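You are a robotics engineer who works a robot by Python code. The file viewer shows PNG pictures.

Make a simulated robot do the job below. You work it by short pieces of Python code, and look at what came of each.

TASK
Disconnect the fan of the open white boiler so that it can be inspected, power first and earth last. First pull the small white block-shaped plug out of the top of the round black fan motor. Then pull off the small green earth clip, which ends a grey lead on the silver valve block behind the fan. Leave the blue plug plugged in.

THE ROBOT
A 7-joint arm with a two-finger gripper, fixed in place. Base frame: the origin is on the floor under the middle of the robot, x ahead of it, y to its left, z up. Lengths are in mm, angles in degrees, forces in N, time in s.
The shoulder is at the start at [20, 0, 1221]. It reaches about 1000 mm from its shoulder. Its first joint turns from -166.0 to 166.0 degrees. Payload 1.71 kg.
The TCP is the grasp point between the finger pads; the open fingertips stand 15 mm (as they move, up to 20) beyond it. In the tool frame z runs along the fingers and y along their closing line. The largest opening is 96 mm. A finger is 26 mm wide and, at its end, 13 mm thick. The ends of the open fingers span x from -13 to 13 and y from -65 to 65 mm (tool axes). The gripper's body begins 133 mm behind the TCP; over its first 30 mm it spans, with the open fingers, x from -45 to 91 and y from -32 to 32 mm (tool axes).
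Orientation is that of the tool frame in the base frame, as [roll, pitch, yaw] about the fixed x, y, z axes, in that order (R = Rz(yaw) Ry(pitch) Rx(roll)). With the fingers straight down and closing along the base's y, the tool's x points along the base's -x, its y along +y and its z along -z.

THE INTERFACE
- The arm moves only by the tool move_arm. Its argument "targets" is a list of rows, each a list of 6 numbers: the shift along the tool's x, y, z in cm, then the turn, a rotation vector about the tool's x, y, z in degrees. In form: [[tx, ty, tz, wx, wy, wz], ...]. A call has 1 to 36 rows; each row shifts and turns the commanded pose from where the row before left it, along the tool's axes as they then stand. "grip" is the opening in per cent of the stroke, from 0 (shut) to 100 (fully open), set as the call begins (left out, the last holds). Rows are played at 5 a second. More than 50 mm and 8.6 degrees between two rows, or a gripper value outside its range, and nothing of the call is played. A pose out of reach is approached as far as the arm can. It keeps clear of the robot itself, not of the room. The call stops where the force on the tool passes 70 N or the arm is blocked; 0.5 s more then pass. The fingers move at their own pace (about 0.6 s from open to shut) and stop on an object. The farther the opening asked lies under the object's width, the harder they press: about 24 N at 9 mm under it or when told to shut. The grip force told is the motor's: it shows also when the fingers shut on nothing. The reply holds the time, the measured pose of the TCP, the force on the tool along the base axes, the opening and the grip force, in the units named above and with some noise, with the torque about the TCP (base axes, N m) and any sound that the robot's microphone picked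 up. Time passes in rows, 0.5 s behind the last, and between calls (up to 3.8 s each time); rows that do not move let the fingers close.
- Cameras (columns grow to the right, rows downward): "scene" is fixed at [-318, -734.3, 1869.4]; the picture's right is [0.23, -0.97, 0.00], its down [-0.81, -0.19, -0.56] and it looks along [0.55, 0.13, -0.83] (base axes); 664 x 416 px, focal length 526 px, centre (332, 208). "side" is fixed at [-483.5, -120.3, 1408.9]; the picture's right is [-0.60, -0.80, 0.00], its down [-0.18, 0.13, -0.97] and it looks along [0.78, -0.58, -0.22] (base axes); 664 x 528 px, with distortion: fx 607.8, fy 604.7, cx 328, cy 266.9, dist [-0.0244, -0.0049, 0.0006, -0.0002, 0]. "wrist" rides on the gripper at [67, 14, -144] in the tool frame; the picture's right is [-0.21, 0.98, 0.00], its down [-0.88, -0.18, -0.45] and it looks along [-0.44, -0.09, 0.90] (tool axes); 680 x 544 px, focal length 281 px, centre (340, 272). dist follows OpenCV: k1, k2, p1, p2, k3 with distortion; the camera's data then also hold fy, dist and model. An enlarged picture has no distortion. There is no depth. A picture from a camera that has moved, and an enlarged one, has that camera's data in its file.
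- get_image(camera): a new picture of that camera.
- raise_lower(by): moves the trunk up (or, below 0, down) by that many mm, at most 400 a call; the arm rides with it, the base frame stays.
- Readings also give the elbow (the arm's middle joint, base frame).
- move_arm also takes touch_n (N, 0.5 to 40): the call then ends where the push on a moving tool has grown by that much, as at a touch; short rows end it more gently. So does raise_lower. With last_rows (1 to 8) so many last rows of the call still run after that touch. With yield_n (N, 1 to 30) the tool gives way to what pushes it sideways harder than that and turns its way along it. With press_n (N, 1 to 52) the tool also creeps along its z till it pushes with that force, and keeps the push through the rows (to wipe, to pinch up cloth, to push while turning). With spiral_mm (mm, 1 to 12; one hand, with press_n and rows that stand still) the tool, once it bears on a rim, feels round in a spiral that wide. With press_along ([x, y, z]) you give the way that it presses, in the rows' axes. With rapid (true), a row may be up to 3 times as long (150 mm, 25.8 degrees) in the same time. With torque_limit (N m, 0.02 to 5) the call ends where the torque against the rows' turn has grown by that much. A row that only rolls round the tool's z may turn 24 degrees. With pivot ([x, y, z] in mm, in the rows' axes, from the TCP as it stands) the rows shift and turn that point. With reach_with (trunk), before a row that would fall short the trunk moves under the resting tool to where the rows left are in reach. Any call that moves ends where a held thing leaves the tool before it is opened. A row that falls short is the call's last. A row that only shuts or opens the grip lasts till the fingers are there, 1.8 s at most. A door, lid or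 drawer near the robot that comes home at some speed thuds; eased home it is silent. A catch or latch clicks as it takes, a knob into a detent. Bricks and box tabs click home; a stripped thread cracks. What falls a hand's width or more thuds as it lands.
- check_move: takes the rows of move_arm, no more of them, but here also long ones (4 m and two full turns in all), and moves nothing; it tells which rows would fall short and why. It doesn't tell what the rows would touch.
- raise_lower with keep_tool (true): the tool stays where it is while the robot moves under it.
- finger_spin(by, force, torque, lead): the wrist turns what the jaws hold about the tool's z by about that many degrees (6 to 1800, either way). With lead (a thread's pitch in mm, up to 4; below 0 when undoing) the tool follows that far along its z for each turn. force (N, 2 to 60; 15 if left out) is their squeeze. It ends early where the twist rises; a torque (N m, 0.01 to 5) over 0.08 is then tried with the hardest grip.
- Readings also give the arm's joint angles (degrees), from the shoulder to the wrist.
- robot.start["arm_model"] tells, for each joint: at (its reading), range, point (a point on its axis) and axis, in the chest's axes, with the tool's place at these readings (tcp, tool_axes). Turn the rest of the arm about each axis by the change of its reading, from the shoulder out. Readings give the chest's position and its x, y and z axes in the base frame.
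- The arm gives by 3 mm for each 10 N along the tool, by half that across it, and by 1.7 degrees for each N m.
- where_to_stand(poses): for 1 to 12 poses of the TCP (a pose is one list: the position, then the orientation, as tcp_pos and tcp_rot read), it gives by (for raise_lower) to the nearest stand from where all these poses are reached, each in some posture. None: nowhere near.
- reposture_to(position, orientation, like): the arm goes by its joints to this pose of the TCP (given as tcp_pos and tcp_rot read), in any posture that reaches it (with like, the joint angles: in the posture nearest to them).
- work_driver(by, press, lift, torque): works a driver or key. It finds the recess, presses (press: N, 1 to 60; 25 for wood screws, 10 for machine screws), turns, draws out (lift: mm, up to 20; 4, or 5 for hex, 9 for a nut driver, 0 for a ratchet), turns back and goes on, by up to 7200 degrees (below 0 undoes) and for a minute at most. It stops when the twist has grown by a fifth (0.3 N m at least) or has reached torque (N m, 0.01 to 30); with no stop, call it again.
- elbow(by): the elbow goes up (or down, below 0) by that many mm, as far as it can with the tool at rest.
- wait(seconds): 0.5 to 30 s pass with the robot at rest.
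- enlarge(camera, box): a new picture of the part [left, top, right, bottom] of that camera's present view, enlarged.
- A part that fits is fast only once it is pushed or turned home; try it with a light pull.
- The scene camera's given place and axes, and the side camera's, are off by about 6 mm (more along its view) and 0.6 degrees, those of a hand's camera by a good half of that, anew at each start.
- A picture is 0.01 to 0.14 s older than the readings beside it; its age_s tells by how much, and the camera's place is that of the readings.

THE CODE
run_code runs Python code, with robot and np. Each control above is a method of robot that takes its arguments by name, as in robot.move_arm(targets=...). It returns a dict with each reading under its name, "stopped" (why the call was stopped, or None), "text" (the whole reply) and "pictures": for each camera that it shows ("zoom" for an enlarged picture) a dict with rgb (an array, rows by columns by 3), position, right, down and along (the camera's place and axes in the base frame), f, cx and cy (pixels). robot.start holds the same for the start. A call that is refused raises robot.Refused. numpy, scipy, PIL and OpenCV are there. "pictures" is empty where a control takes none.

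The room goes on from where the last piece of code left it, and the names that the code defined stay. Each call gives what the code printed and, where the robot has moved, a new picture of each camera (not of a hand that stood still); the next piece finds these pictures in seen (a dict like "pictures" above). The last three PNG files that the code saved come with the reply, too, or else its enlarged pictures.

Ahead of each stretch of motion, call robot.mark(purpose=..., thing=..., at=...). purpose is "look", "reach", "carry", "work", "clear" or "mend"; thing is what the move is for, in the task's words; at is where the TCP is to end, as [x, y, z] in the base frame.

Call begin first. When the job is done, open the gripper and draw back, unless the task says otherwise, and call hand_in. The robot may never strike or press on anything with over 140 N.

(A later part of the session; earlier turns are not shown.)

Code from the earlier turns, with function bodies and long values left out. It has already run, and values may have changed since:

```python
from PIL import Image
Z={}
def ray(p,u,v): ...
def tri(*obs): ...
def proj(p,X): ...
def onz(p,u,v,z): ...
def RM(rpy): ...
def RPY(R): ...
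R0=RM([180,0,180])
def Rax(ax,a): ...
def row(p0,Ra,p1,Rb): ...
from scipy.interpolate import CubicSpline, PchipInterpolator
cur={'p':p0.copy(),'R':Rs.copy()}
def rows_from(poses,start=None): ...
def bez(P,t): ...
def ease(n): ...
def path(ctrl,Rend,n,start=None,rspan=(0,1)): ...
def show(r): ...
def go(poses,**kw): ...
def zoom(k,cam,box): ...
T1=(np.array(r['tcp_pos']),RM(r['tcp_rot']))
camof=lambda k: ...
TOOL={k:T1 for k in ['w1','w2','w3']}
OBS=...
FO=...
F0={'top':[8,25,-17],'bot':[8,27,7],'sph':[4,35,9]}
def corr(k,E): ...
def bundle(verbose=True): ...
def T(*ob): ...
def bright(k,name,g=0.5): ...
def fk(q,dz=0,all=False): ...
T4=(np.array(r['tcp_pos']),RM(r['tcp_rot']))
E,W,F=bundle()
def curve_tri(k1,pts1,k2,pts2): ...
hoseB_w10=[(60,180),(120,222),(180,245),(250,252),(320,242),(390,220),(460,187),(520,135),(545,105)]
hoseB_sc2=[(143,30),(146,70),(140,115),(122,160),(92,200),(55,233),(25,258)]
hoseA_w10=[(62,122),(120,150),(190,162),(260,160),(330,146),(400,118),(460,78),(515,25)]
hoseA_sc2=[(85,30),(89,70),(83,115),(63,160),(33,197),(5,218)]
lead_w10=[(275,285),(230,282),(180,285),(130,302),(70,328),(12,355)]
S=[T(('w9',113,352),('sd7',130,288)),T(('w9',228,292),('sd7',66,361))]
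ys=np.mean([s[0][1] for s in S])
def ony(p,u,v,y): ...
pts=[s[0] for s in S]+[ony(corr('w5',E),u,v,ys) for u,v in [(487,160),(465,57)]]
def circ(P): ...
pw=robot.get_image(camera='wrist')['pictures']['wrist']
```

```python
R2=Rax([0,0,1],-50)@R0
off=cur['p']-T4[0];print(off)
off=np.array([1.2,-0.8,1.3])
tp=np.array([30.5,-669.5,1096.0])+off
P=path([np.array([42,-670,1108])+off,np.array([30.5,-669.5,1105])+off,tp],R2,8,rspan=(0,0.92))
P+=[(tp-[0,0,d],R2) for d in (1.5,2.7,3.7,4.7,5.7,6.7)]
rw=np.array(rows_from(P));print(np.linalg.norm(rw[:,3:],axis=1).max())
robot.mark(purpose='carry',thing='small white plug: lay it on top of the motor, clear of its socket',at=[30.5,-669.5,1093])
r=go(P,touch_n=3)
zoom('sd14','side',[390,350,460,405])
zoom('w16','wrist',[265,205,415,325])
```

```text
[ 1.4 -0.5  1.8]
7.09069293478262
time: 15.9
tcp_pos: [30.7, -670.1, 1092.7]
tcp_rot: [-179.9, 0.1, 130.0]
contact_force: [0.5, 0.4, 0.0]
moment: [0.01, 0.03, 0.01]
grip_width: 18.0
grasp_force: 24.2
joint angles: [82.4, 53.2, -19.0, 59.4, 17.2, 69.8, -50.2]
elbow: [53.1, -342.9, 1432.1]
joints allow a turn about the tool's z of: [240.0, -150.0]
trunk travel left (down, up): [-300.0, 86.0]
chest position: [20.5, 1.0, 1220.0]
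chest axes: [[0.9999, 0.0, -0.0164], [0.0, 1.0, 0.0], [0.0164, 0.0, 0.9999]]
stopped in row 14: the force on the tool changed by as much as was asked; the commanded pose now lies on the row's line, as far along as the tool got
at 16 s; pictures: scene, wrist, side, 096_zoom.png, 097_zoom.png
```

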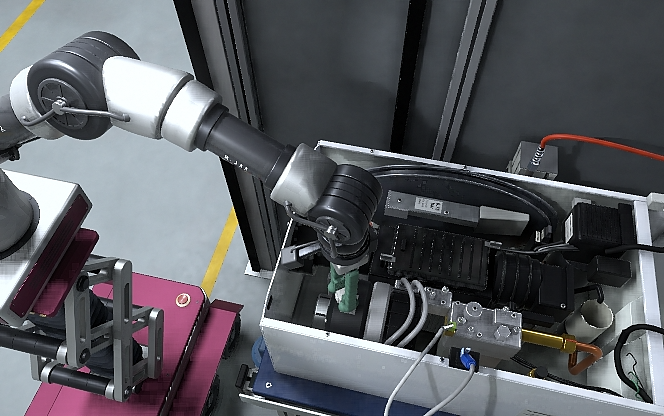

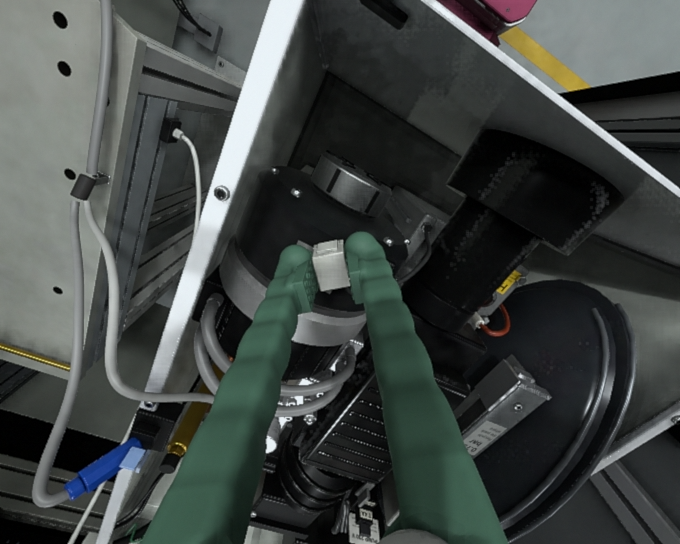

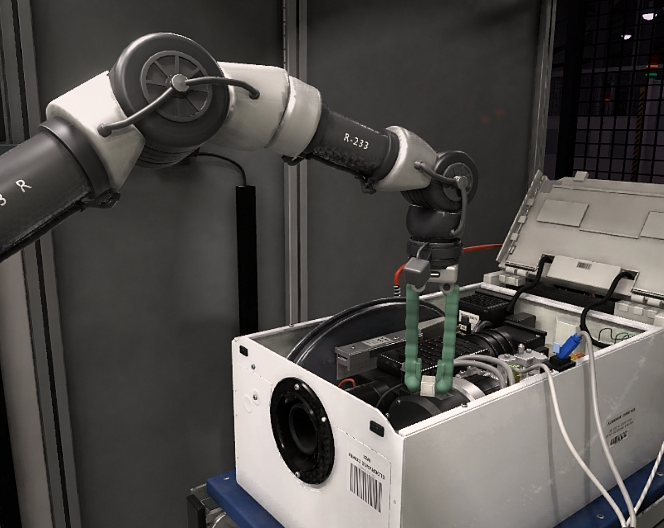

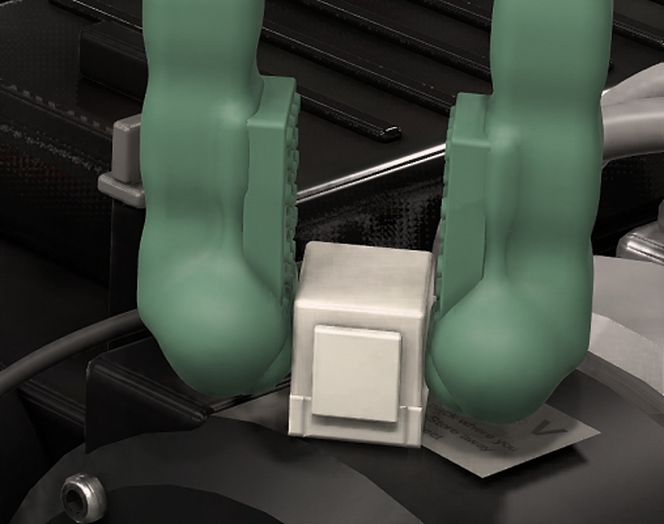

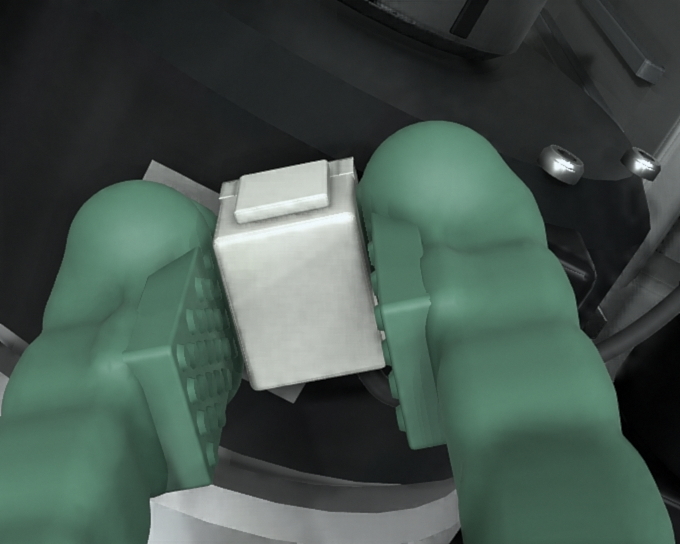

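```python
T5=(np.array(r['tcp_pos']),RM(r['tcp_rot']));TOOL['w16']=T5
cur['R']=R2; cur['p']=np.array([tp[0],tp[1],T5[0][2]+0.5])
def Rclip(lean,yaw=-50):
    Ry=Rax([0,0,1],yaw)@R0
    return Rax(Ry[:,1],-lean)@Ry if (Rax(Ry[:,1],-lean)@Ry)[1,2]<0 else Rax(Ry[:,1],lean)@Ry
C=np.array([27.4,-849.7,1072.5])
for lean in (30,33,36,39,42):
    R3=Rclip(lean)
    pre=C-R3[:,2]*45
    rows=rows_from([(cur['p']+[0,0,40],R2),(pre,R3),(C,R3),(C+[0,0,25],R3)])
    print(lean,(R3[:,2]*100).round(),pre,'wrist dist',np.linalg.norm(C-R3[:,2]*257-[20,0,1221]).round(),np.linalg.norm(C+[0,0,25]-R3[:,2]*257-[20,0,1221]).round(),robot.check_move(targets=rows)['text'][:300])
Z['w17']=robot.get_image(camera='wrist')['pictures']['wrist'];TOOL['w17']=T5
Z['sc0']=robot.get_image(camera='scene')['pictures']['scene']
for o in curve_tri('sd12',[(275,108),(300,97),(325,95),(345,125),(360,190),(378,260),(415,335),(465,405),(520,470),(545,515)],'w17',[(212,399),(180,397),(150,397),(122,390),(111,365),(112,320),(112,280),(103,240),(89,215),(86,198)]):print('lead',o)
```

```text
30 [ 32. -38. -87.] [  12.9 -832.5 1111.5] wrist dist 759.0 761.0 would fall short: row 2, 3, 4 (row 2: the arm is stretched; short by 6.0 mm and 1.0 degrees; no clear posture reaches the last pose from here; it does with the tool turned by [-17.0, 20.0, -15.0] degrees about the base axes; with reach_with the robot looks for a place from which the rows are in reac
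33 [ 35. -42. -84.] [  11.6 -830.9 1110.2] wrist dist 750.0 753.0 would fall short: row 3, 4 (row 3: the arm is stretched; short by 12.0 mm and 0.0 degrees; no clear posture reaches the last pose from here; it does with the tool turned by [-14.0, 0.0, -6.0] degrees about the base axes; with reach_with the robot looks for a place from which the rows are in reach)
36 [ 38. -45. -81.] [  10.4 -829.4 1108.9] wrist dist 742.0 744.0 every row is in reach
39 [ 40. -48. -78.] [   9.2 -828.  1107.5] wrist dist 734.0 736.0 every row is in reach
42 [ 43. -51. -74.] [   8.  -826.6 1105.9] wrist dist 727.0 728.0 every row is in reach
lead (array([  -7.4, -820.1, 1076.4]), [0.0, 0.0])
lead (array([ -29. , -809.3, 1092.5]), [0.0, 0.0])
lead (array([ -46. , -804.9, 1100.2]), [0.0, 0.0])
lead (array([ -35.9, -842.4, 1071. ]), [0.0, 0.0])
lead (array([ -82.9, -784. , 1068. ]), [0.0, 0.0])
lead (array([-102.3, -773.1, 1042.3]), [0.1, 0.1])
lead (array([-126. , -770.6, 1014.6]), [0.0, 0.0])
lead (array([-150.9, -775.8,  988.8]), [0.0, 0.0])
lead (array([-172.9, -789.8,  961.3]), [0.0, 0.0])
lead (array([-188.8, -784.7,  949.2]), [0.1, 0.1])
at 16 s; pictures: scene, wrist, side
```

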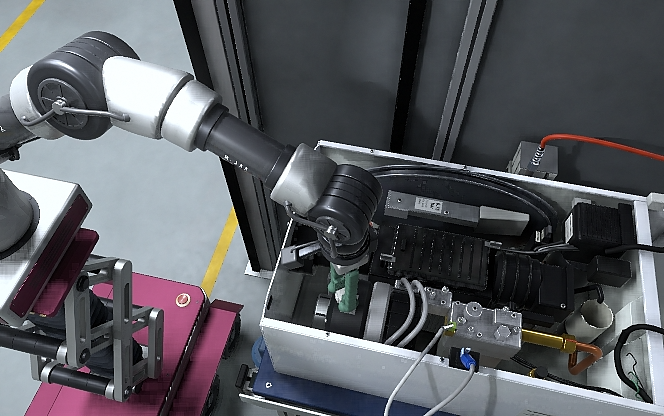

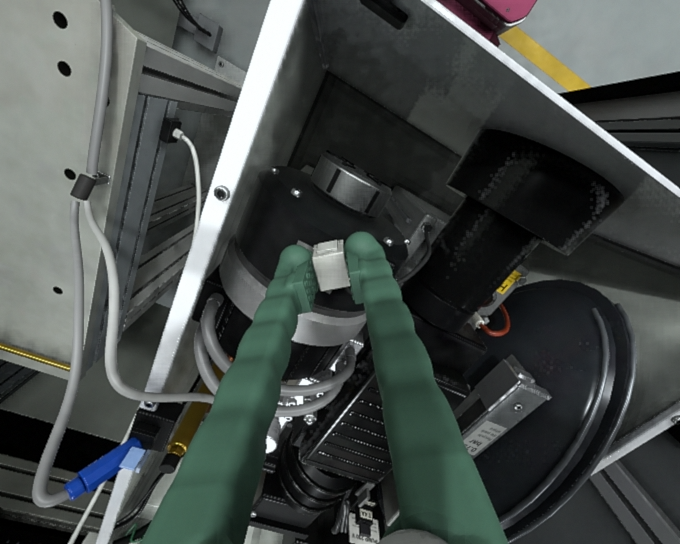

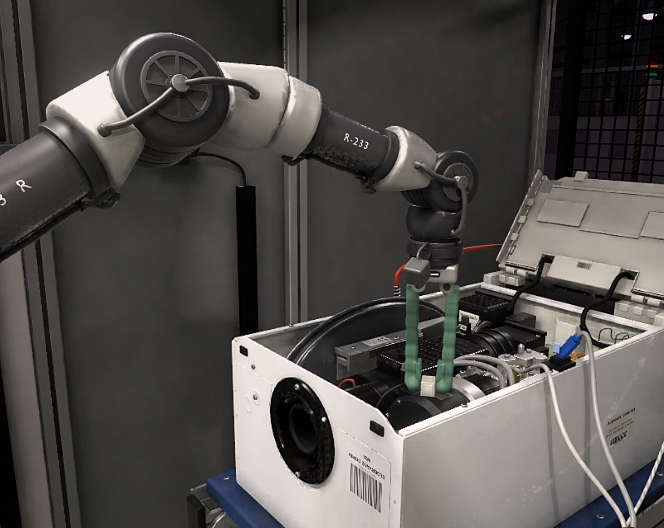

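```python
hoseB=CubicSpline(range(5),[[57.4,-797.6,1083.4],[41.8,-800.4,1085.5],[24.2,-800.5,1087.2],[7.2,-796.7,1086.4],[-7.4,-789.2,1082.5]])(np.linspace(0,4,60))
obst={'hose':(hoseB,4.5),'so1':(np.array([[45.8,-864.7,z] for z in (1040,1045,1051)]),6.5),'so2':(np.array([[33,-881.5,1051]]),5),'cyl':(np.array([[65,-882,1050]]),17),
 'lead':(np.array([[16.7,-834.6,1070.6],[8,-830.4,1072],[-8,-822,1076.6],[-19,-816,1084],[-29,-810,1092],[-46,-805,1100]]),3.2)}
def clear(P,R,w):
    out={}
    for n,(X,rad) in obst.items():
        t=(X-P)@R;best=1e9
        for s in(1,-1):
            lo=np.array([-13,w/2,-130]);hi=np.array([13,w/2+18,19]);q=t*[1,s,1]
            d=np.linalg.norm(np.maximum(np.maximum(lo-q,q-hi),0),axis=1).min()-rad;best=min(best,d)
        out[n]=round(float(best),1)
    return out
for yaw,lean in((-50,39),(-54,36),(-56,35),(-58,34),(-60,33)):
    R3=Rclip(lean,yaw);h=R3[:,2]*[1,1,0];h/=np.linalg.norm(h)
    G=np.array([27.4,-849.7,1071.5])-2*h
    pre=G+[0,0,38]-h*8
    rows=rows_from([(cur['p']+[0,0,40],R2),(pre,R3),(G,R3),(G+[0,0,25],R3)])
    print(yaw,lean,np.linalg.norm(G+[0,0,25]-R3[:,2]*257-[20,0,1221]).round(),clear(G,R3,25),clear(pre,R3,25),robot.check_move(targets=rows)['text'][:60])
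```

```text
-50 39 735.0 {'hose': 0.1, 'so1': 8.7, 'so2': 10.8, 'cyl': 15.8, 'lead': 7.8} {'hose': 15.6, 'so1': 41.6, 'so2': 45.4, 'cyl': 47.5, 'lead': 18.7} every row is in reach
-54 36 735.0 {'hose': 1.9, 'so1': 7.3, 'so2': 10.8, 'cyl': 14.7, 'lead': 7.5} {'hose': 16.4, 'so1': 41.6, 'so2': 46.3, 'cyl': 46.4, 'lead': 18.9} every row is in reach
-56 35 735.0 {'hose': 2.8, 'so1': 6.7, 'so2': 10.9, 'cyl': 14.3, 'lead': 6.9} {'hose': 16.9, 'so1': 41.5, 'so2': 46.6, 'cyl': 45.9, 'lead': 18.6} every row is in reach
-58 34 735.0 {'hose': 3.7, 'so1': 6.1, 'so2': 11.0, 'cyl': 13.8, 'lead': 6.3} {'hose': 17.4, 'so1': 41.4, 'so2': 46.8, 'cyl': 45.4, 'lead': 18.1} every row is in reach
-60 33 735.0 {'hose': 4.6, 'so1': 5.6, 'so2': 11.1, 'cyl': 13.3, 'lead': 5.8} {'hose': 18.0, 'so1': 41.3, 'so2': 47.1, 'cyl': 44.9, 'lead': 17.6} every row is in reach
at 16 s; pictures: scene, wrist, side
```

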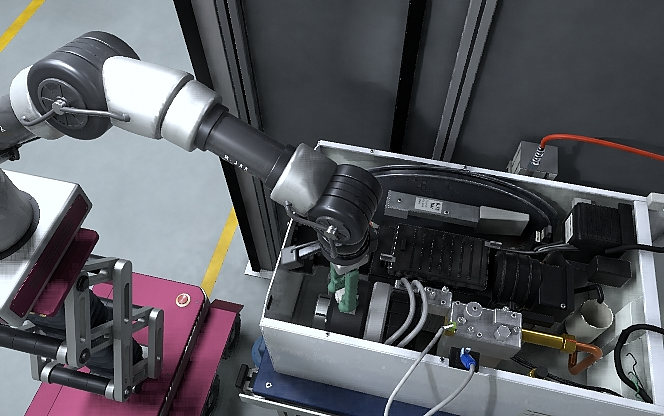

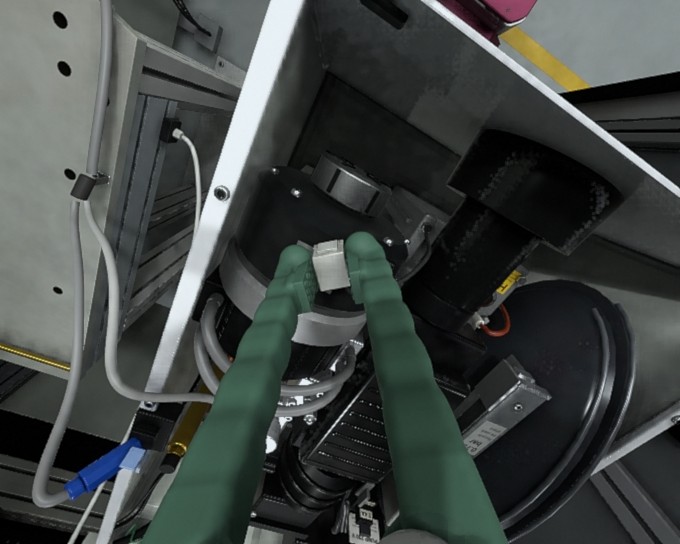

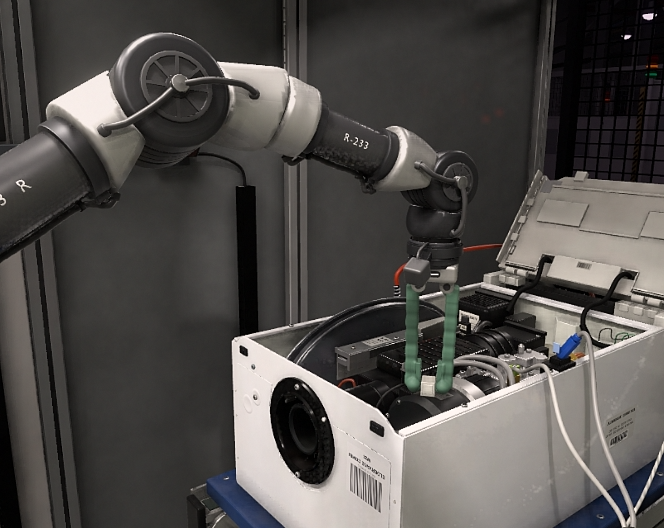

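```python
R3=Rclip(35.5,-56);h=R3[:,2]*[1,1,0];h/=np.linalg.norm(h)
G=np.array([27.4,-849.7,1071.5])-2*h
pre=G+[0,0,34]-h*8
b=cur['p'].copy()
robot.mark(purpose='clear',thing='small white plug',at=list(b+[0,0,26]))
r=go([(b,R2),(b,R2)]+[(b+[0,0,d],R2) for d in (3,9,17,26)],grip=30)
P=path([cur['p']+[0,-15,35],pre+[-5,25,50],pre+off],R3,11,rspan=(0.03,0.9))
rw=np.array(rows_from(P));print(np.linalg.norm(rw[:,3:],axis=1).max(),min(clear(p,R,29)['hose'] for p,R in P))
robot.mark(purpose='reach',thing='green earth clip',at=list(G))
r=go(P)
T6=(np.array(r['tcp_pos']),RM(r['tcp_rot']))
zoom('w18','wrist',[275,200,395,296]);TOOL['w18']=T6
zoom('sd15','side',[390,350,460,405])
zoom('sd16','side',[485,315,565,390])
```

```text
time: 17.7
tcp_pos: [29.9, -668.2, 1117.9]
tcp_rot: [-179.8, 0.1, 130.0]
contact_force: [-0.1, -0.1, -1.0]
moment: [-0.01, 0.01, 0.0]
grip_width: 28.5
grasp_force: 0.0
joint angles: [82.5, 51.9, -19.3, 57.6, 16.7, 72.8, -49.7]
elbow: [51.6, -337.9, 1441.2]
joints allow a turn about the tool's z of: [240.0, -140.0]
trunk travel left (down, up): [-300.0, 86.0]
chest position: [20.5, 1.0, 1220.1]
chest axes: [[0.9999, 0.0, -0.0165], [0.0, 1.0, 0.0], [0.0165, 0.0, 0.9999]]
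4.972476766894367 13.6
time: 21.1
tcp_pos: [20.3, -841.2, 1106.8]
tcp_rot: [-180.0, 35.6, 123.8]
contact_force: [0.8, -0.2, 0.3]
moment: [0.01, 0.0, -0.05]
grip_width: 28.5
grasp_force: 0.1
joint angles: [96.8, 67.2, -5.5, 34.0, 35.4, 55.5, -55.6]
elbow: [-28.5, -382.1, 1340.3]
joints allow a turn about the tool's z of: [230.0, -130.0]
trunk travel left (down, up): [-300.0, 86.0]
chest position: [20.3, 0.8, 1220.0]
chest axes: [[0.9999, 0.0, -0.0163], [0.0, 1.0, 0.0001], [0.0163, -0.0001, 0.9999]]
at 21 s; pictures: scene, wrist, side, 115_zoom.png, 116_zoom.png, 117_zoom.png
```

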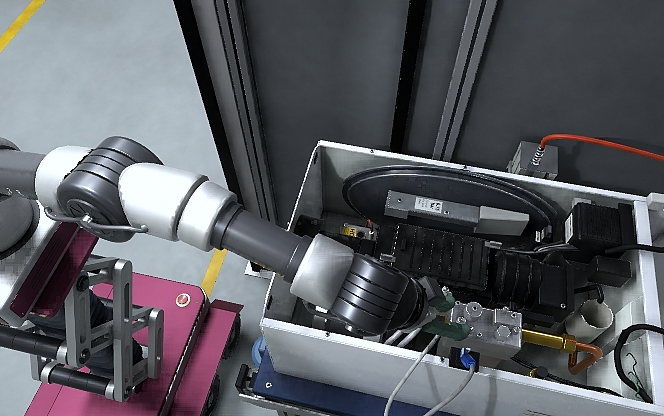

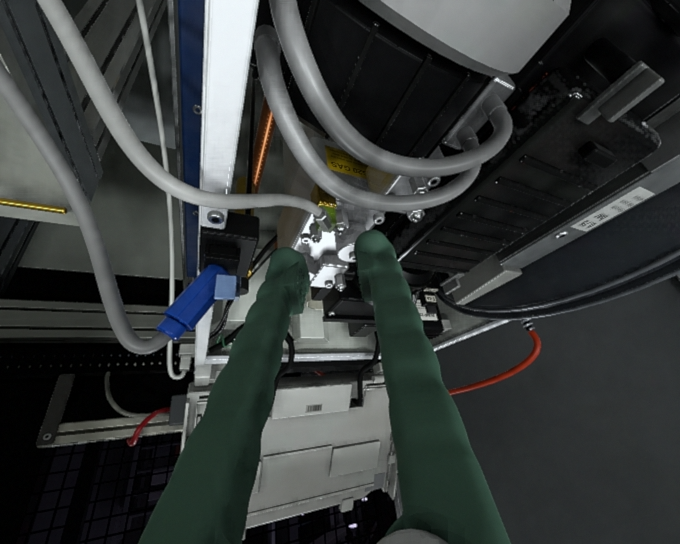

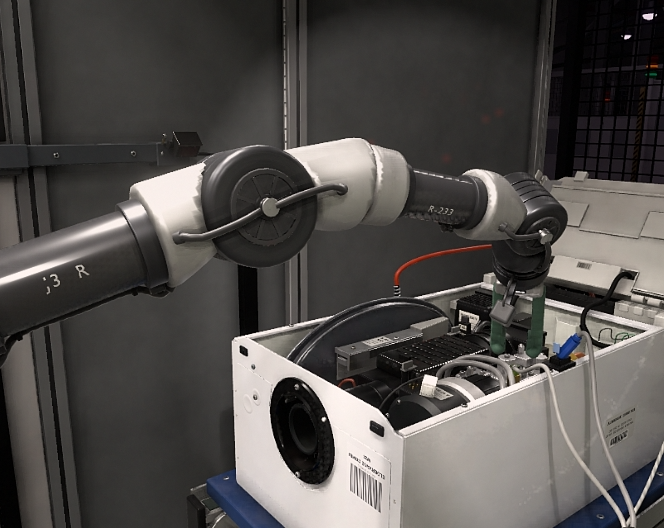

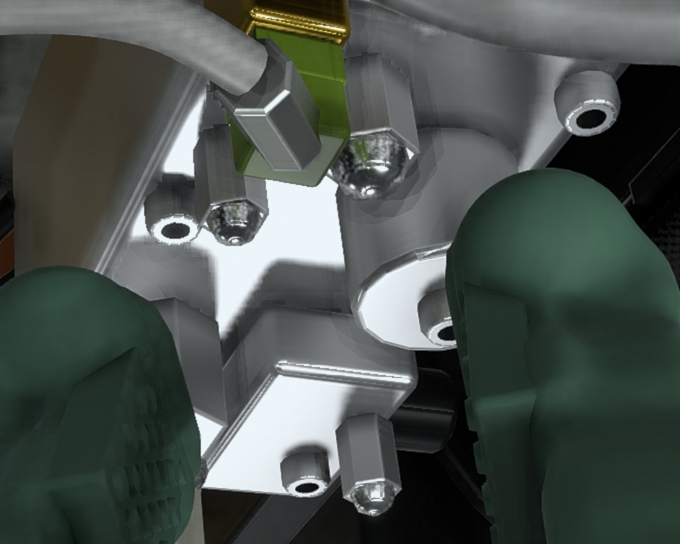

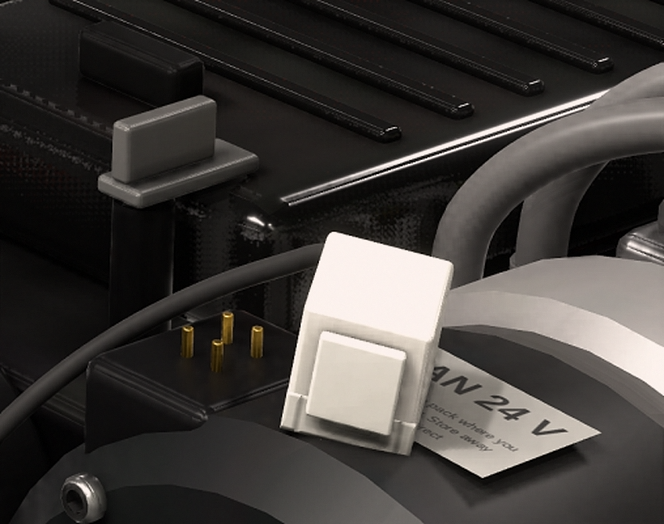

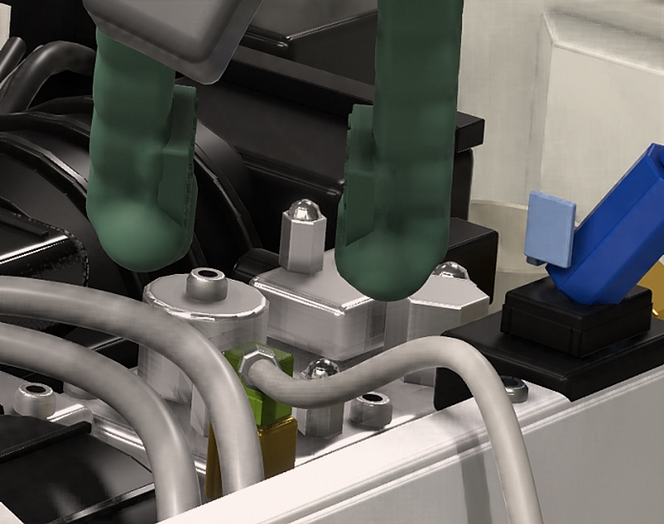

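```python
for n,uv in dict(cA=(348,137),cB=(317,187),cC=(241,173),scr=(174,230)).items():
    print(n,proj(corr('w18',E),W[n]),uv); OBS[n].append(('w18',)+uv)
OBS['brA']=[('sc3',268,176),('w3',484,238),('w18',349,33)]
OBS['brD']=[('sc3',258,241),('w3',450,175),('w18',251,17)]
OBS['so2']=[('sc3',484,218),('w3',296,274),('w10',389,321),('w18',234,222),('sd16',321,371)]
F0['top2']=[8.7,15,-22];F0['sph2']=[8,24,9]
FO+=[('top2',1,1,T6,[('w18',467,404),('sd16',193,151)]),('sph2',1,1,T6,[('sd16',143,225),('w18',553,262)]),('sph2',1,-1,T6,[('sd16',388,252),('w18',68,358)])]
E,W,F=bundle()
Cc=(W['cA']+W['cC'])/2
print('clip top centre',Cc,'in tool',(Cc-T6[0])@T6[1],'cmd-meas',cur['p']-T6[0])
for n in('cA','cC'):print(n,(W[n]-T6[0])@T6[1])
```

```text
cA [351.2 134.5] (348, 137)
cB [318.2 188.3] (317, 187)
cC [238.1 174.4] (241, 173)
scr [176.6 232.8] (174, 230)
{'scene': array([-2. , -2.1, -0.8,  0.2,  0.3,  0. ]), 'side': array([ 7.7, -0.8, -2.5, -0.4,  0.3, -0.2]), 'wrist': array([-0.3,  4.9,  6.6, -0.1,  0.2, -0.2])}
{'top': array([  8.8,  23.8, -21.7]), 'bot': array([ 9. , 26.6,  4.1]), 'sph': array([ 8.5, 35.1,  8.3]), 'top2': array([ 11.4,  16.7, -25.5]), 'sph2': array([ 7.9, 24.5,  8.1])}
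pA [  67.8 -661.3 1086.5]
pB [  67.9 -682.7 1086.7]
pC [  50.4 -682.9 1086.7]
pD [  50.2 -661.4 1086.6]
pDb [  50.2 -661.3 1067.2]
pCb [  50.2 -683.1 1067.4]
cyl [  65.  -882.7 1064.5]
scr [  30.3 -897.5 1042.9]
cA [  32.4 -845.1 1065.5]
cB [  32.4 -854.9 1065.8]
cC [  22.6 -855.3 1065.5]
rim [ -38.2 -660.3 1083.1]
rim2 [ -38.9 -838.5 1084. ]
lab1 [  41.2 -670.2 1070. ]
brA [  33.7 -844.8 1050.5]
brD [  21.4 -844.4 1051. ]
so2 [  33.1 -882.1 1051.9]
[('pC', 'sc4', array([-0.8, -0.2])), ('sph(1, 1)', 'sd5', array([-1.1, -0.3])), ('sph(1, -1)', 'sd5', array([-1.5, -0.2])), ('sph(1, -1)', 'sc6', array([0.8, 0.4])), ('sph(1, -1)', 'w2', array([ 0.6, -1. ])), ('sph2(1, 1)', 'sd16', array([1.6, 0.4])), ('sph2(1, 1)', 'w18', array([-2.1,  0.9])), ('sph2(1, -1)', 'sd16', array([1.6, 0.9])), ('sph2(1, -1)', 'w18', array([-2.1,  0.6]))]
clip top centre [  27.5 -850.2 1065.5] in tool [14.7  1.  40.2] cmd-meas [ 2.7 -1.   0. ]
cA [15.9  7.9 39.4]
cC [13.5 -5.9 41.1]
at 21 s; pictures: none, as the robot has not moved
```

```python
G=np.array([27.5,-850.0,1070.8])-2*h
off=np.array([2.4,-1.0,0.6])
robot.mark(purpose='reach',thing='green earth clip',at=list(G))
r=go(path([G+off+[0,0,14],G+off],R3,7),grip=26,touch_n=5)
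T7=(np.array(r['tcp_pos']),RM(r['tcp_rot']))
print((Cc-T7[0])@T7[1])
zoom('w19','wrist',[275,210,395,306]);TOOL['w19']=T7
zoom('sd17','side',[490,335,550,385])
```

```text
time: 23.1
tcp_pos: [26.5, -850.5, 1070.6]
tcp_rot: [-179.9, 35.6, 123.9]
contact_force: [0.1, -0.3, 0.0]
moment: [0.0, 0.01, 0.01]
grip_width: 24.3
grasp_force: 0.0
joint angles: [96.4, 71.1, -5.1, 31.6, 35.4, 53.8, -55.8]
elbow: [-24.2, -390.3, 1315.2]
joints allow a turn about the tool's z of: [230.0, -120.0]
trunk travel left (down, up): [-300.0, 86.0]
chest position: [20.3, 1.0, 1220.1]
chest axes: [[0.9999, 0.0, -0.0163], [0.0, 1.0, 0.0], [0.0163, 0.0, 0.9999]]
[2.7 1.  4.3]
at 23 s; pictures: scene, wrist, side, 120_zoom.png, 121_zoom.png
```

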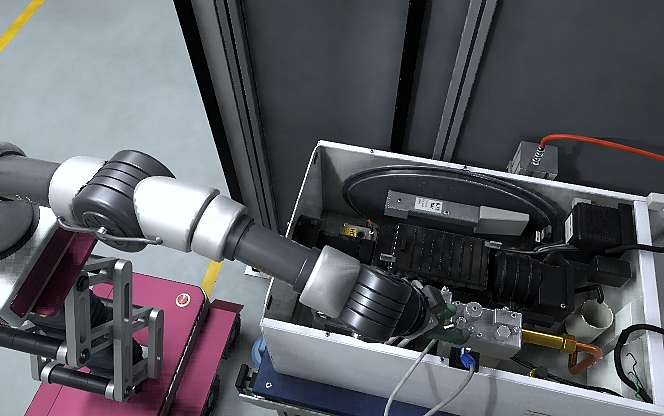

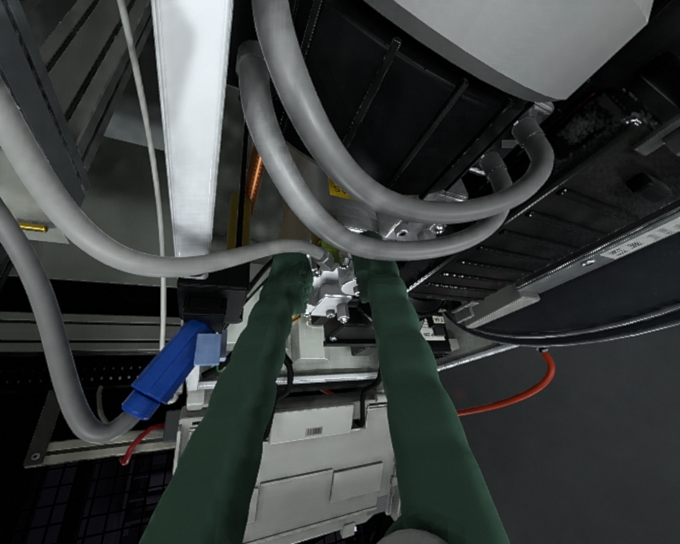

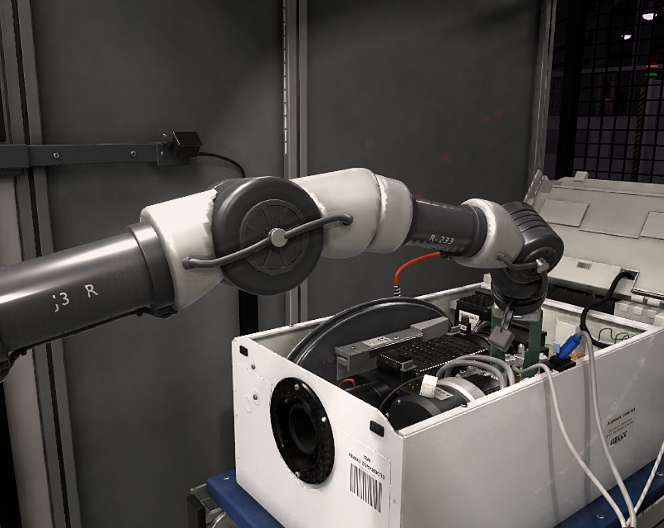

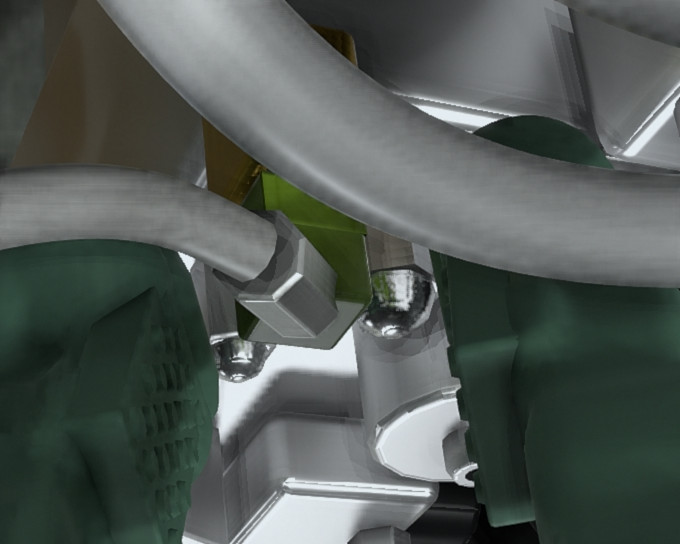

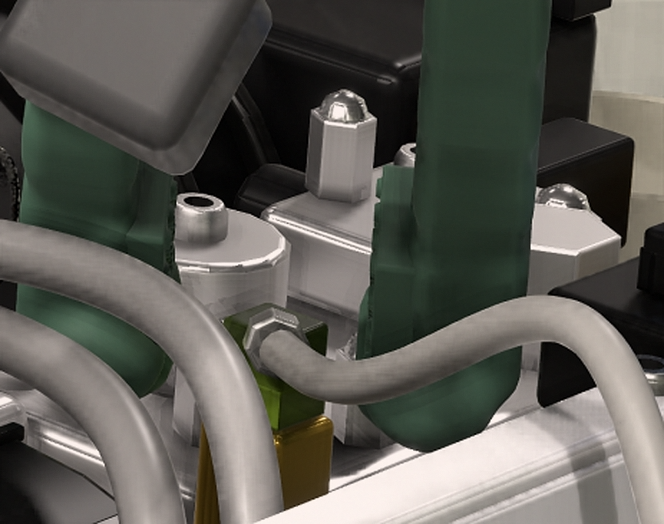

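```python
robot.mark(purpose='work',thing='green earth clip: pull it off its tab',at=list(G+[0,0,22]))
r=go([(cur['p'],R3)]*3,grip=0)
zoom('w20','wrist',[275,210,395,306])
if 9<r['grip_width']<16.5 and np.linalg.norm(r['contact_force'])<12:
    b=cur['p'].copy()
    r=go([(b+[0,0,dz],R3) for dz in (2,5,8,11,14,17,20,22)],touch_n=32)
    T8=(np.array(r['tcp_pos']),RM(r['tcp_rot']))
    zoom('w21','wrist',[275,190,395,286]);TOOL['w21']=T8
zoom('sd18','side',[490,330,550,385])
```

```text
time: 24.1
tcp_pos: [25.0, -849.9, 1070.6]
tcp_rot: [179.7, 35.8, 123.6]
contact_force: [-1.2, -2.8, -0.1]
mean force: [-1.41, -1.92, -0.22]
moment: [-0.06, 0.03, -0.01]
grip_width: 15.2
grasp_force: 24.1
joint angles: [96.6, 71.1, -4.9, 31.7, 35.6, 53.7, -55.9]
elbow: [-25.6, -390.1, 1314.5]
joints allow a turn about the tool's z of: [230.0, -120.0]
trunk travel left (down, up): [-300.0, 86.0]
chest position: [20.1, 0.6, 1220.1]
chest axes: [[0.9999, 0.0, -0.0161], [0.0, 1.0, 0.0004], [0.0161, -0.0004, 0.9999]]
time: 26.1
tcp_pos: [26.3, -849.4, 1093.2]
tcp_rot: [179.8, 35.7, 124.0]
contact_force: [0.8, 0.4, 0.2]
moment: [-0.01, -0.02, -0.05]
grip_width: 11.0
grasp_force: 24.5
joint angles: [96.5, 70.8, -5.5, 28.5, 34.9, 57.0, -54.1]
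elbow: [-29.8, -390.8, 1317.3]
joints allow a turn about the tool's z of: [230.0, -130.0]
trunk travel left (down, up): [-300.0, 86.0]
chest position: [20.4, 0.8, 1220.0]
chest axes: [[0.9999, 0.0, -0.0164], [0.0, 1.0, 0.0001], [0.0164, -0.0001, 0.9999]]
heard: pop
at 26 s; pictures: scene, wrist, side, 124_zoom.png, 126_zoom.png, 127_zoom.png
```

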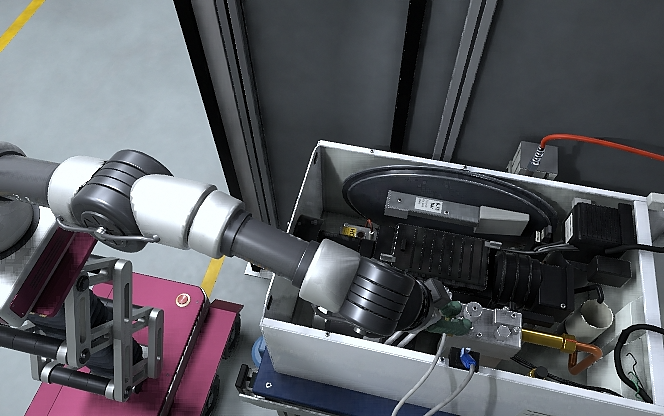

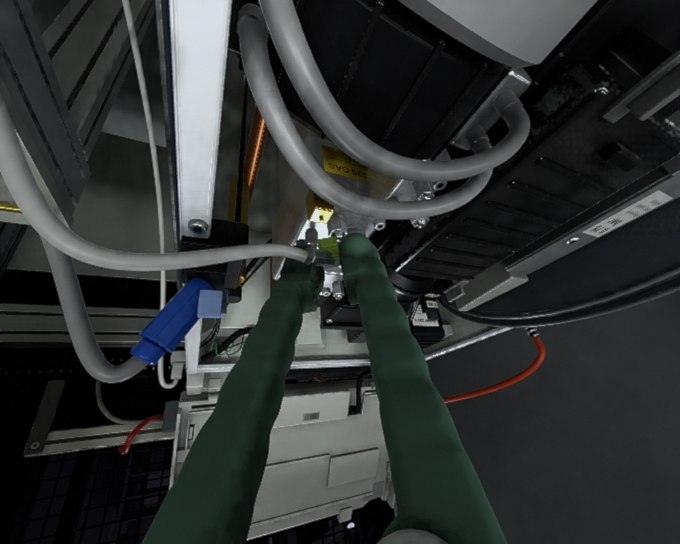

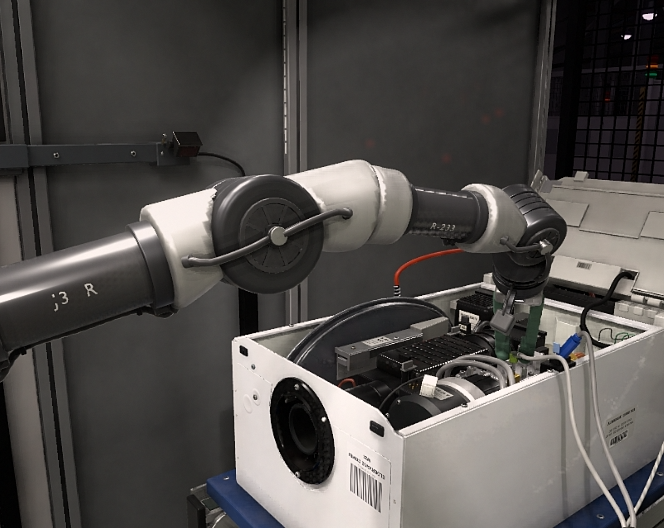

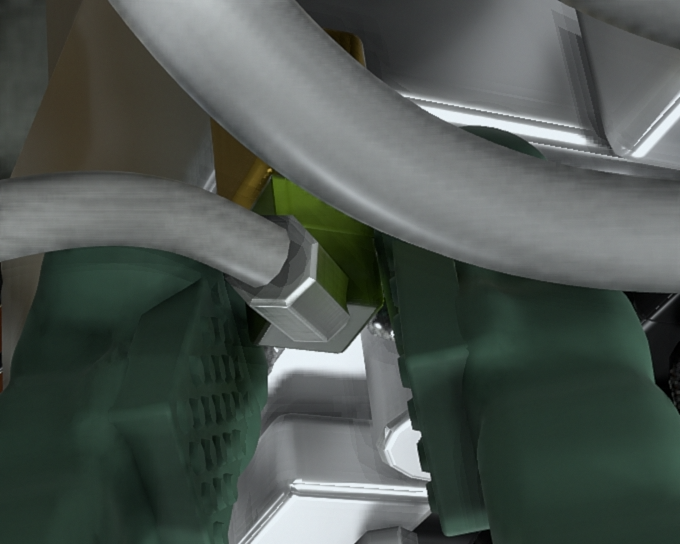

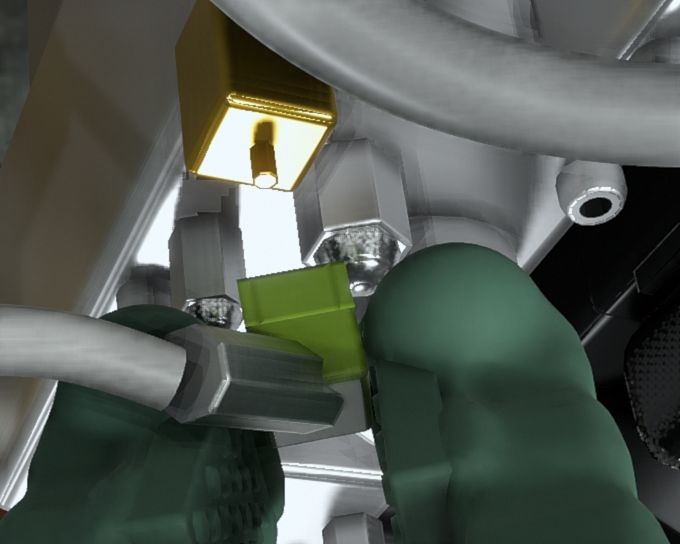

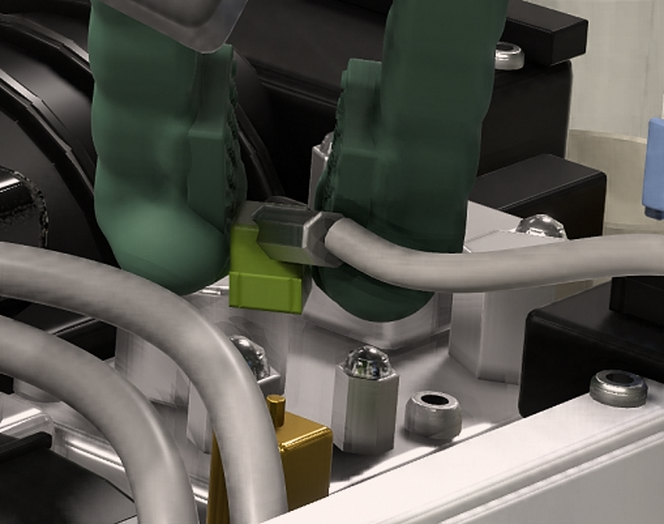

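```python
zoom('sd19','side',[470,320,664,528])
zoom('sc13','scene',[370,290,520,416])
Z['w22']=robot.get_image(camera='wrist')['pictures']['wrist'];TOOL['w22']=T8
Z['wS4']=Z['w14'];TOOL['wS4']=T4
print('clamp',T(('w17',85,186),('w14',158,315)))
print('clip corners',T(('w21',238,280),('sd18',302,314)),T(('w21',347,262),('sd18',230,305)),T(('w21',368,375),('sd18',232,227)))
print('ferrule end',T(('w21',192,375),('sd18',325,233)))
print('pin',T(('w21',265,180),('sd18',276,398)))
zoom('w23','wrist',[150,150,400,350]);TOOL['w23']=T8;bright('w23','a.png',0.6)
Image.fromarray(Z['sd19']['rgb']).save('b.png');Image.fromarray(Z['sc13']['rgb']).save('c.png')
```

```text
clamp (array([-191. , -759.4,  951.3]), [0.9, 0.9])
clip corners (array([  18.5, -842.3, 1074.6]), [0.1, 0.1]) (array([  28. , -837.3, 1074.1]), [0.1, 0.1]) (array([  28.7, -837.4, 1086.8]), [0.3, 0.3])
ferrule end (array([   9. , -832.4, 1093.1]), [0.0, 0.0])
pin (array([  24.7, -846.4, 1057.6]), [0.1, 0.1])
at 26 s; pictures: a.png, b.png, c.png
```

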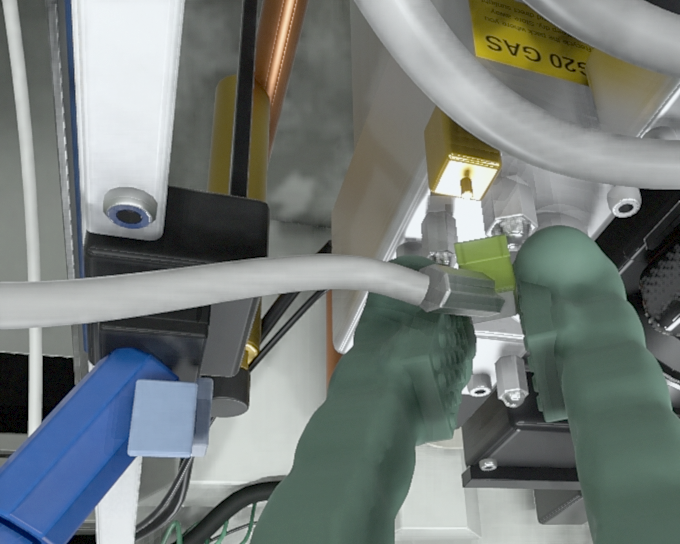

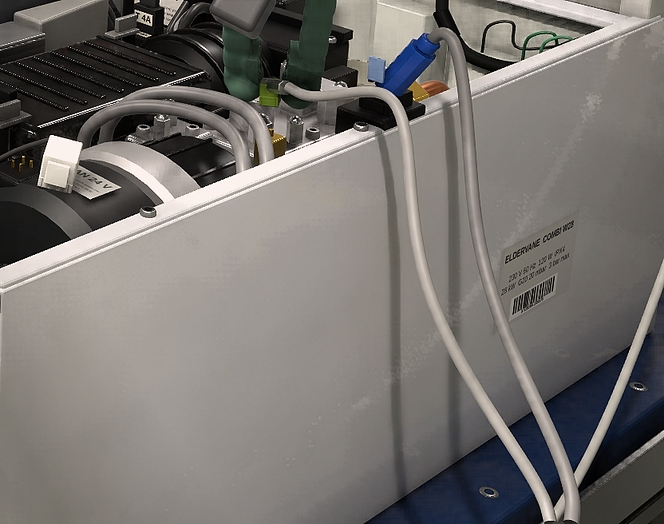

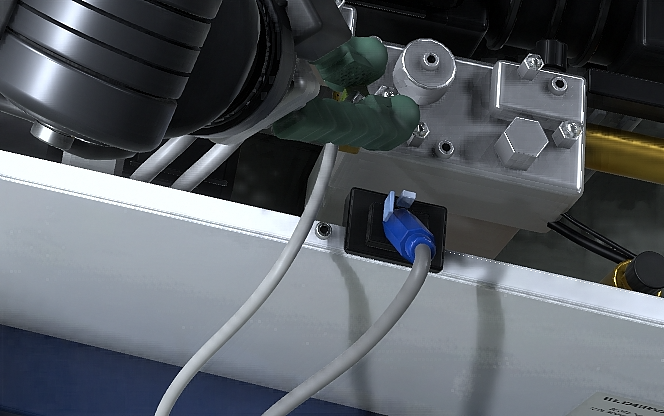

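```python
sc13=[(330,147),(322,180),(308,215),(290,252),(265,290),(232,325),(197,360),(172,392),(162,414)]
sd19=[(290,88),(310,95),(340,92),(370,92),(395,103),(406,135),(412,200),(422,270),(445,330),(480,395),(520,460),(550,518)]
L=[o[0] for o in curve_tri('sc13',sc13,'sd19',sd19)]
for o in L:print(o)
print('rim inner/outer',onz(corr('w23',E),167,150,1081),onz(corr('w23',E),88,150,1081),onz(corr('sc13',E),250,205,1081),onz(corr('sc13',E),246,217,1081))
print('socket block',T(('sc13',351,188),('w23',268,262)),T(('sc13',345,252),('w23',88,280)))
rim=np.array([[x,y,z] for x in(-31,-45) for y in np.arange(-850,-700,4) for z in (1081,1070)])
sock=np.array([[x,y,z] for x in(-13,-25,-40) for y in np.arange(-890,-849,4) for z in (1088,1075,1060)])
obst['rim']=(rim,0.5);obst['sock']=(sock,0.5);obst['brass']=(np.array([[x,y,1051] for x in(21,27,34) for y in(-844,-850,-856)]+[[27.5,-850,1056]]),0.5)
obst.pop('lead',None)
for yaw,lean in((-56,35.5),(-66,31),(-75,28)):
  for p in([10,-845,1075],[10,-840,1080],[14,-838,1080],[6,-840,1085],[14,-830,1088]):
    R=Rclip(lean,yaw);print(yaw,p,np.linalg.norm(p-R[:,2]*257-[20,0,1221]).round(),{k:v for k,v in clear(np.array(p),R,20).items() if k in('hose','rim','sock','brass')})
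```

```text
[  -2.2 -835.9 1090.8]
[ -21.6 -833.1 1098.3]
[ -42.2 -827.6 1107.3]
[ -61.8 -821.4 1111.5]
[ -78.  -813.8 1102.9]
[ -89.6 -803.9 1080.3]
[-101.9 -792.7 1057.5]
[-113.6 -784.9 1039.7]
[-121.5 -782.7 1028.7]
rim inner/outer [ -34.7 -823.  1081. ] [ -45.  -826.1 1081. ] [ -34.2 -804.3 1081. ] [ -40.1 -803.3 1081. ]
socket block (array([ -16. , -848.7, 1081. ]), [0.4, 0.4]) (array([ -46.3, -848.9, 1087.8]), [2.0, 2.0])
-56 [10, -845, 1075] 730.0 {'hose': 3.4, 'rim': 5.5, 'sock': -0.5, 'brass': 3.1}
-56 [10, -840, 1080] 726.0 {'hose': 1.3, 'rim': 7.5, 'sock': -0.5, 'brass': 10.1}
-56 [14, -838, 1080] 723.0 {'hose': -0.8, 'rim': 11.1, 'sock': 0.6, 'brass': 11.5}
-56 [6, -840, 1085] 727.0 {'hose': 4.2, 'rim': 5.6, 'sock': -0.5, 'brass': 15.0}
-56 [14, -830, 1088] 716.0 {'hose': -3.7, 'rim': 14.0, 'sock': 5.1, 'brass': 21.2}
-66 [10, -845, 1075] 731.0 {'hose': 6.4, 'rim': 7.1, 'sock': -0.5, 'brass': 2.8}
-66 [10, -840, 1080] 726.0 {'hose': 4.4, 'rim': 8.4, 'sock': -0.5, 'brass': 9.4}
-66 [14, -838, 1080] 724.0 {'hose': 2.7, 'rim': 12.1, 'sock': 1.0, 'brass': 9.9}
-66 [6, -840, 1085] 727.0 {'hose': 7.0, 'rim': 5.6, 'sock': -0.5, 'brass': 14.6}
-66 [14, -830, 1088] 717.0 {'hose': -0.4, 'rim': 14.0, 'sock': 4.3, 'brass': 21.0}
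-75 [10, -845, 1075] 734.0 {'hose': 10.3, 'rim': 8.7, 'sock': -0.5, 'brass': 1.7}
-75 [10, -840, 1080] 730.0 {'hose': 8.1, 'rim': 9.5, 'sock': -0.5, 'brass': 8.4}
-75 [14, -838, 1080] 728.0 {'hose': 6.6, 'rim': 13.4, 'sock': 0.7, 'brass': 8.8}
-75 [6, -840, 1085] 731.0 {'hose': 10.4, 'rim': 6.2, 'sock': -0.5, 'brass': 13.3}
-75 [14, -830, 1088] 721.0 {'hose': 3.3, 'rim': 14.5, 'sock': 2.8, 'brass': 19.6}
at 26 s; pictures: none, as the robot has not moved
```

```python
zoom('w24','wrist',[230,0,580,280]);TOOL['w24']=T8;bright('w24','a.png',0.5)
zoom('sd20','side',[425,345,525,410]);bright('sd20','b.png',0.5)
bright('sc5','c.png',0.5)
```

```text
at 26 s; pictures: a.png, b.png, c.png
```

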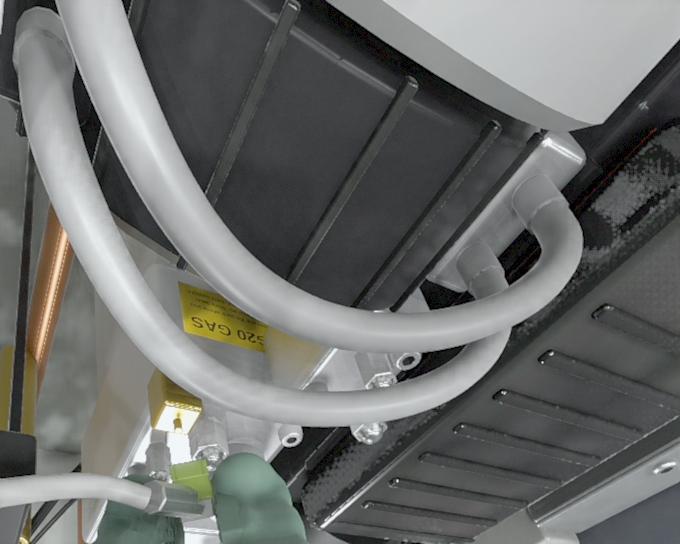

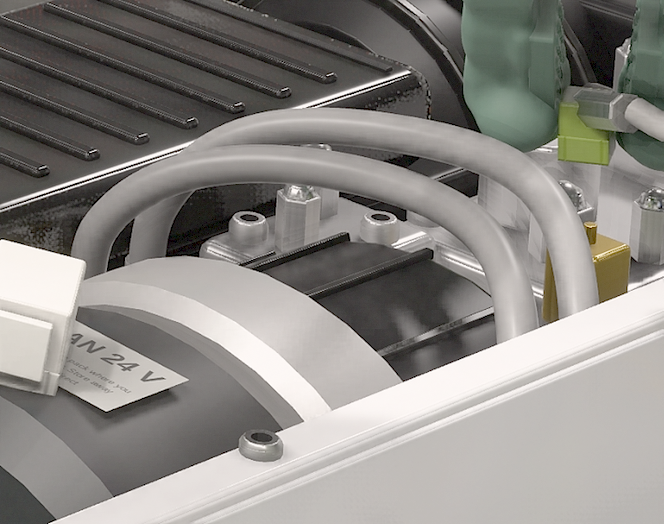

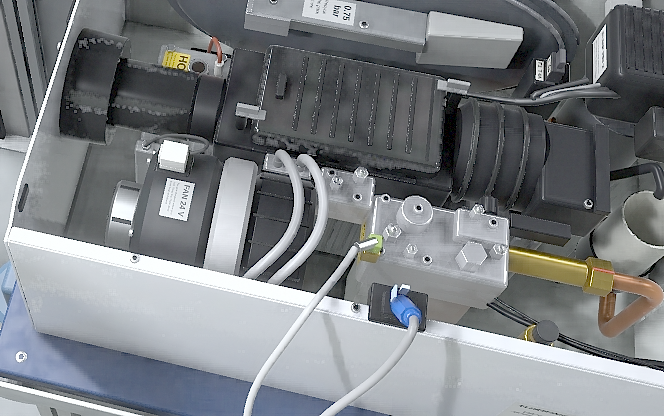

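```python
for a,b in zip([(292,4),(411,81),(494,125),(541,137)],[(480,348),(492,284),(502,230),(510,196)]):print('rib',T(('w24',)+a,('sc1',)+b))
print('rib far ends',T(('w10',292,122),('sd20',492,313)),T(('w10',397,90),('sd20',430,254)),T(('w10',482,25),('sd20',347,237)))
ringw=[(330,0),(380,35),(440,77),(500,110),(545,128)]
for o in curve_tri('w24',ringw,'sc1',[(459,415),(466,380),(478,320),(490,240),(497,185),(500,165)]):print('ring',o)
hA=[(85,0),(120,110),(175,215),(250,290),(340,328),(430,330),(510,308),(558,255),(545,210)]
hAs=[(88,262),(110,212),(160,178),(230,164),(320,166),(400,184),(465,220),(505,275),(517,335)]
HA=curve_tri('sc1',[(556,143),(575,160),(592,200),(598,250),(590,310),(560,362),(520,398),(492,415)],'w24',hA)
for o in HA:print('hoseA',o)
for o in curve_tri('sd20',hAs,'w10',hoseA_w10):print('hoseA2',o)
```

```text
rib (array([   5.1, -748. , 1058.2]), [0.7, 0.7])
rib (array([  30.8, -748.7, 1055.7]), [0.5, 0.5])
rib (array([  54.3, -748.8, 1051.2]), [0.4, 0.4])
rib (array([  72.7, -748.9, 1042.4]), [0.4, 0.4])
rib far ends (array([  23.8, -812.4, 1046.3]), [0.9, 0.9]) (array([  47. , -814.5, 1047.1]), [4.7, 4.7]) (array([  67.3, -806.5, 1044. ]), [8.3, 8.3])
ring (array([  11. , -745.8, 1054.6]), [0.0, 0.0])
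ring (array([  20.2, -745.8, 1057. ]), [0.0, 0.0])
ring (array([  30.7, -745.4, 1062.2]), [0.0, 0.0])
ring (array([  43.8, -744.7, 1063.2]), [0.0, 0.0])
ring (array([  56.8, -744.1, 1060.3]), [0.0, 0.0])
hoseA (array([  94.7, -762.3, 1048.5]), [0.0, 0.0])
hoseA (array([  80.4, -769.4, 1066.5]), [0.0, 0.0])
hoseA (array([  62.6, -777.3, 1074. ]), [0.0, 0.0])
hoseA (array([  42.3, -781.8, 1078.1]), [0.0, 0.0])
hoseA (array([  19. , -782.3, 1079.8]), [0.0, 0.0])
hoseA (array([  -2.1, -775. , 1080.8]), [0.0, 0.0])
hoseA (array([ -17.1, -764. , 1079.7]), [0.0, 0.0])
hoseA (array([ -24. , -755.8, 1076.8]), [0.0, 0.0])
hoseA2 (array([  81.9, -759.7, 1061.1]), [14.0, 14.0])
hoseA2 (array([  80.3, -758.8, 1069.3]), [8.4, 8.4])
hoseA2 (array([  78.3, -765.6, 1071.5]), [1.8, 1.8])
hoseA2 (array([  67.7, -774.1, 1074.9]), [0.0, 0.0])
hoseA2 (array([  48.6, -780.9, 1079.1]), [0.0, 0.0])
hoseA2 (array([   3.2, -749.3, 1097.5]), [0.0, 0.0])
hoseA2 (array([   3.6, -772.1, 1084. ]), [0.0, 0.0])
hoseA2 (array([  24. , -815.4, 1053.7]), [0.0, 0.0])
hoseA2 (array([  39.5, -843.1, 1026.6]), [0.0, 0.0])
at 26 s; pictures: none, as the robot has not moved
```

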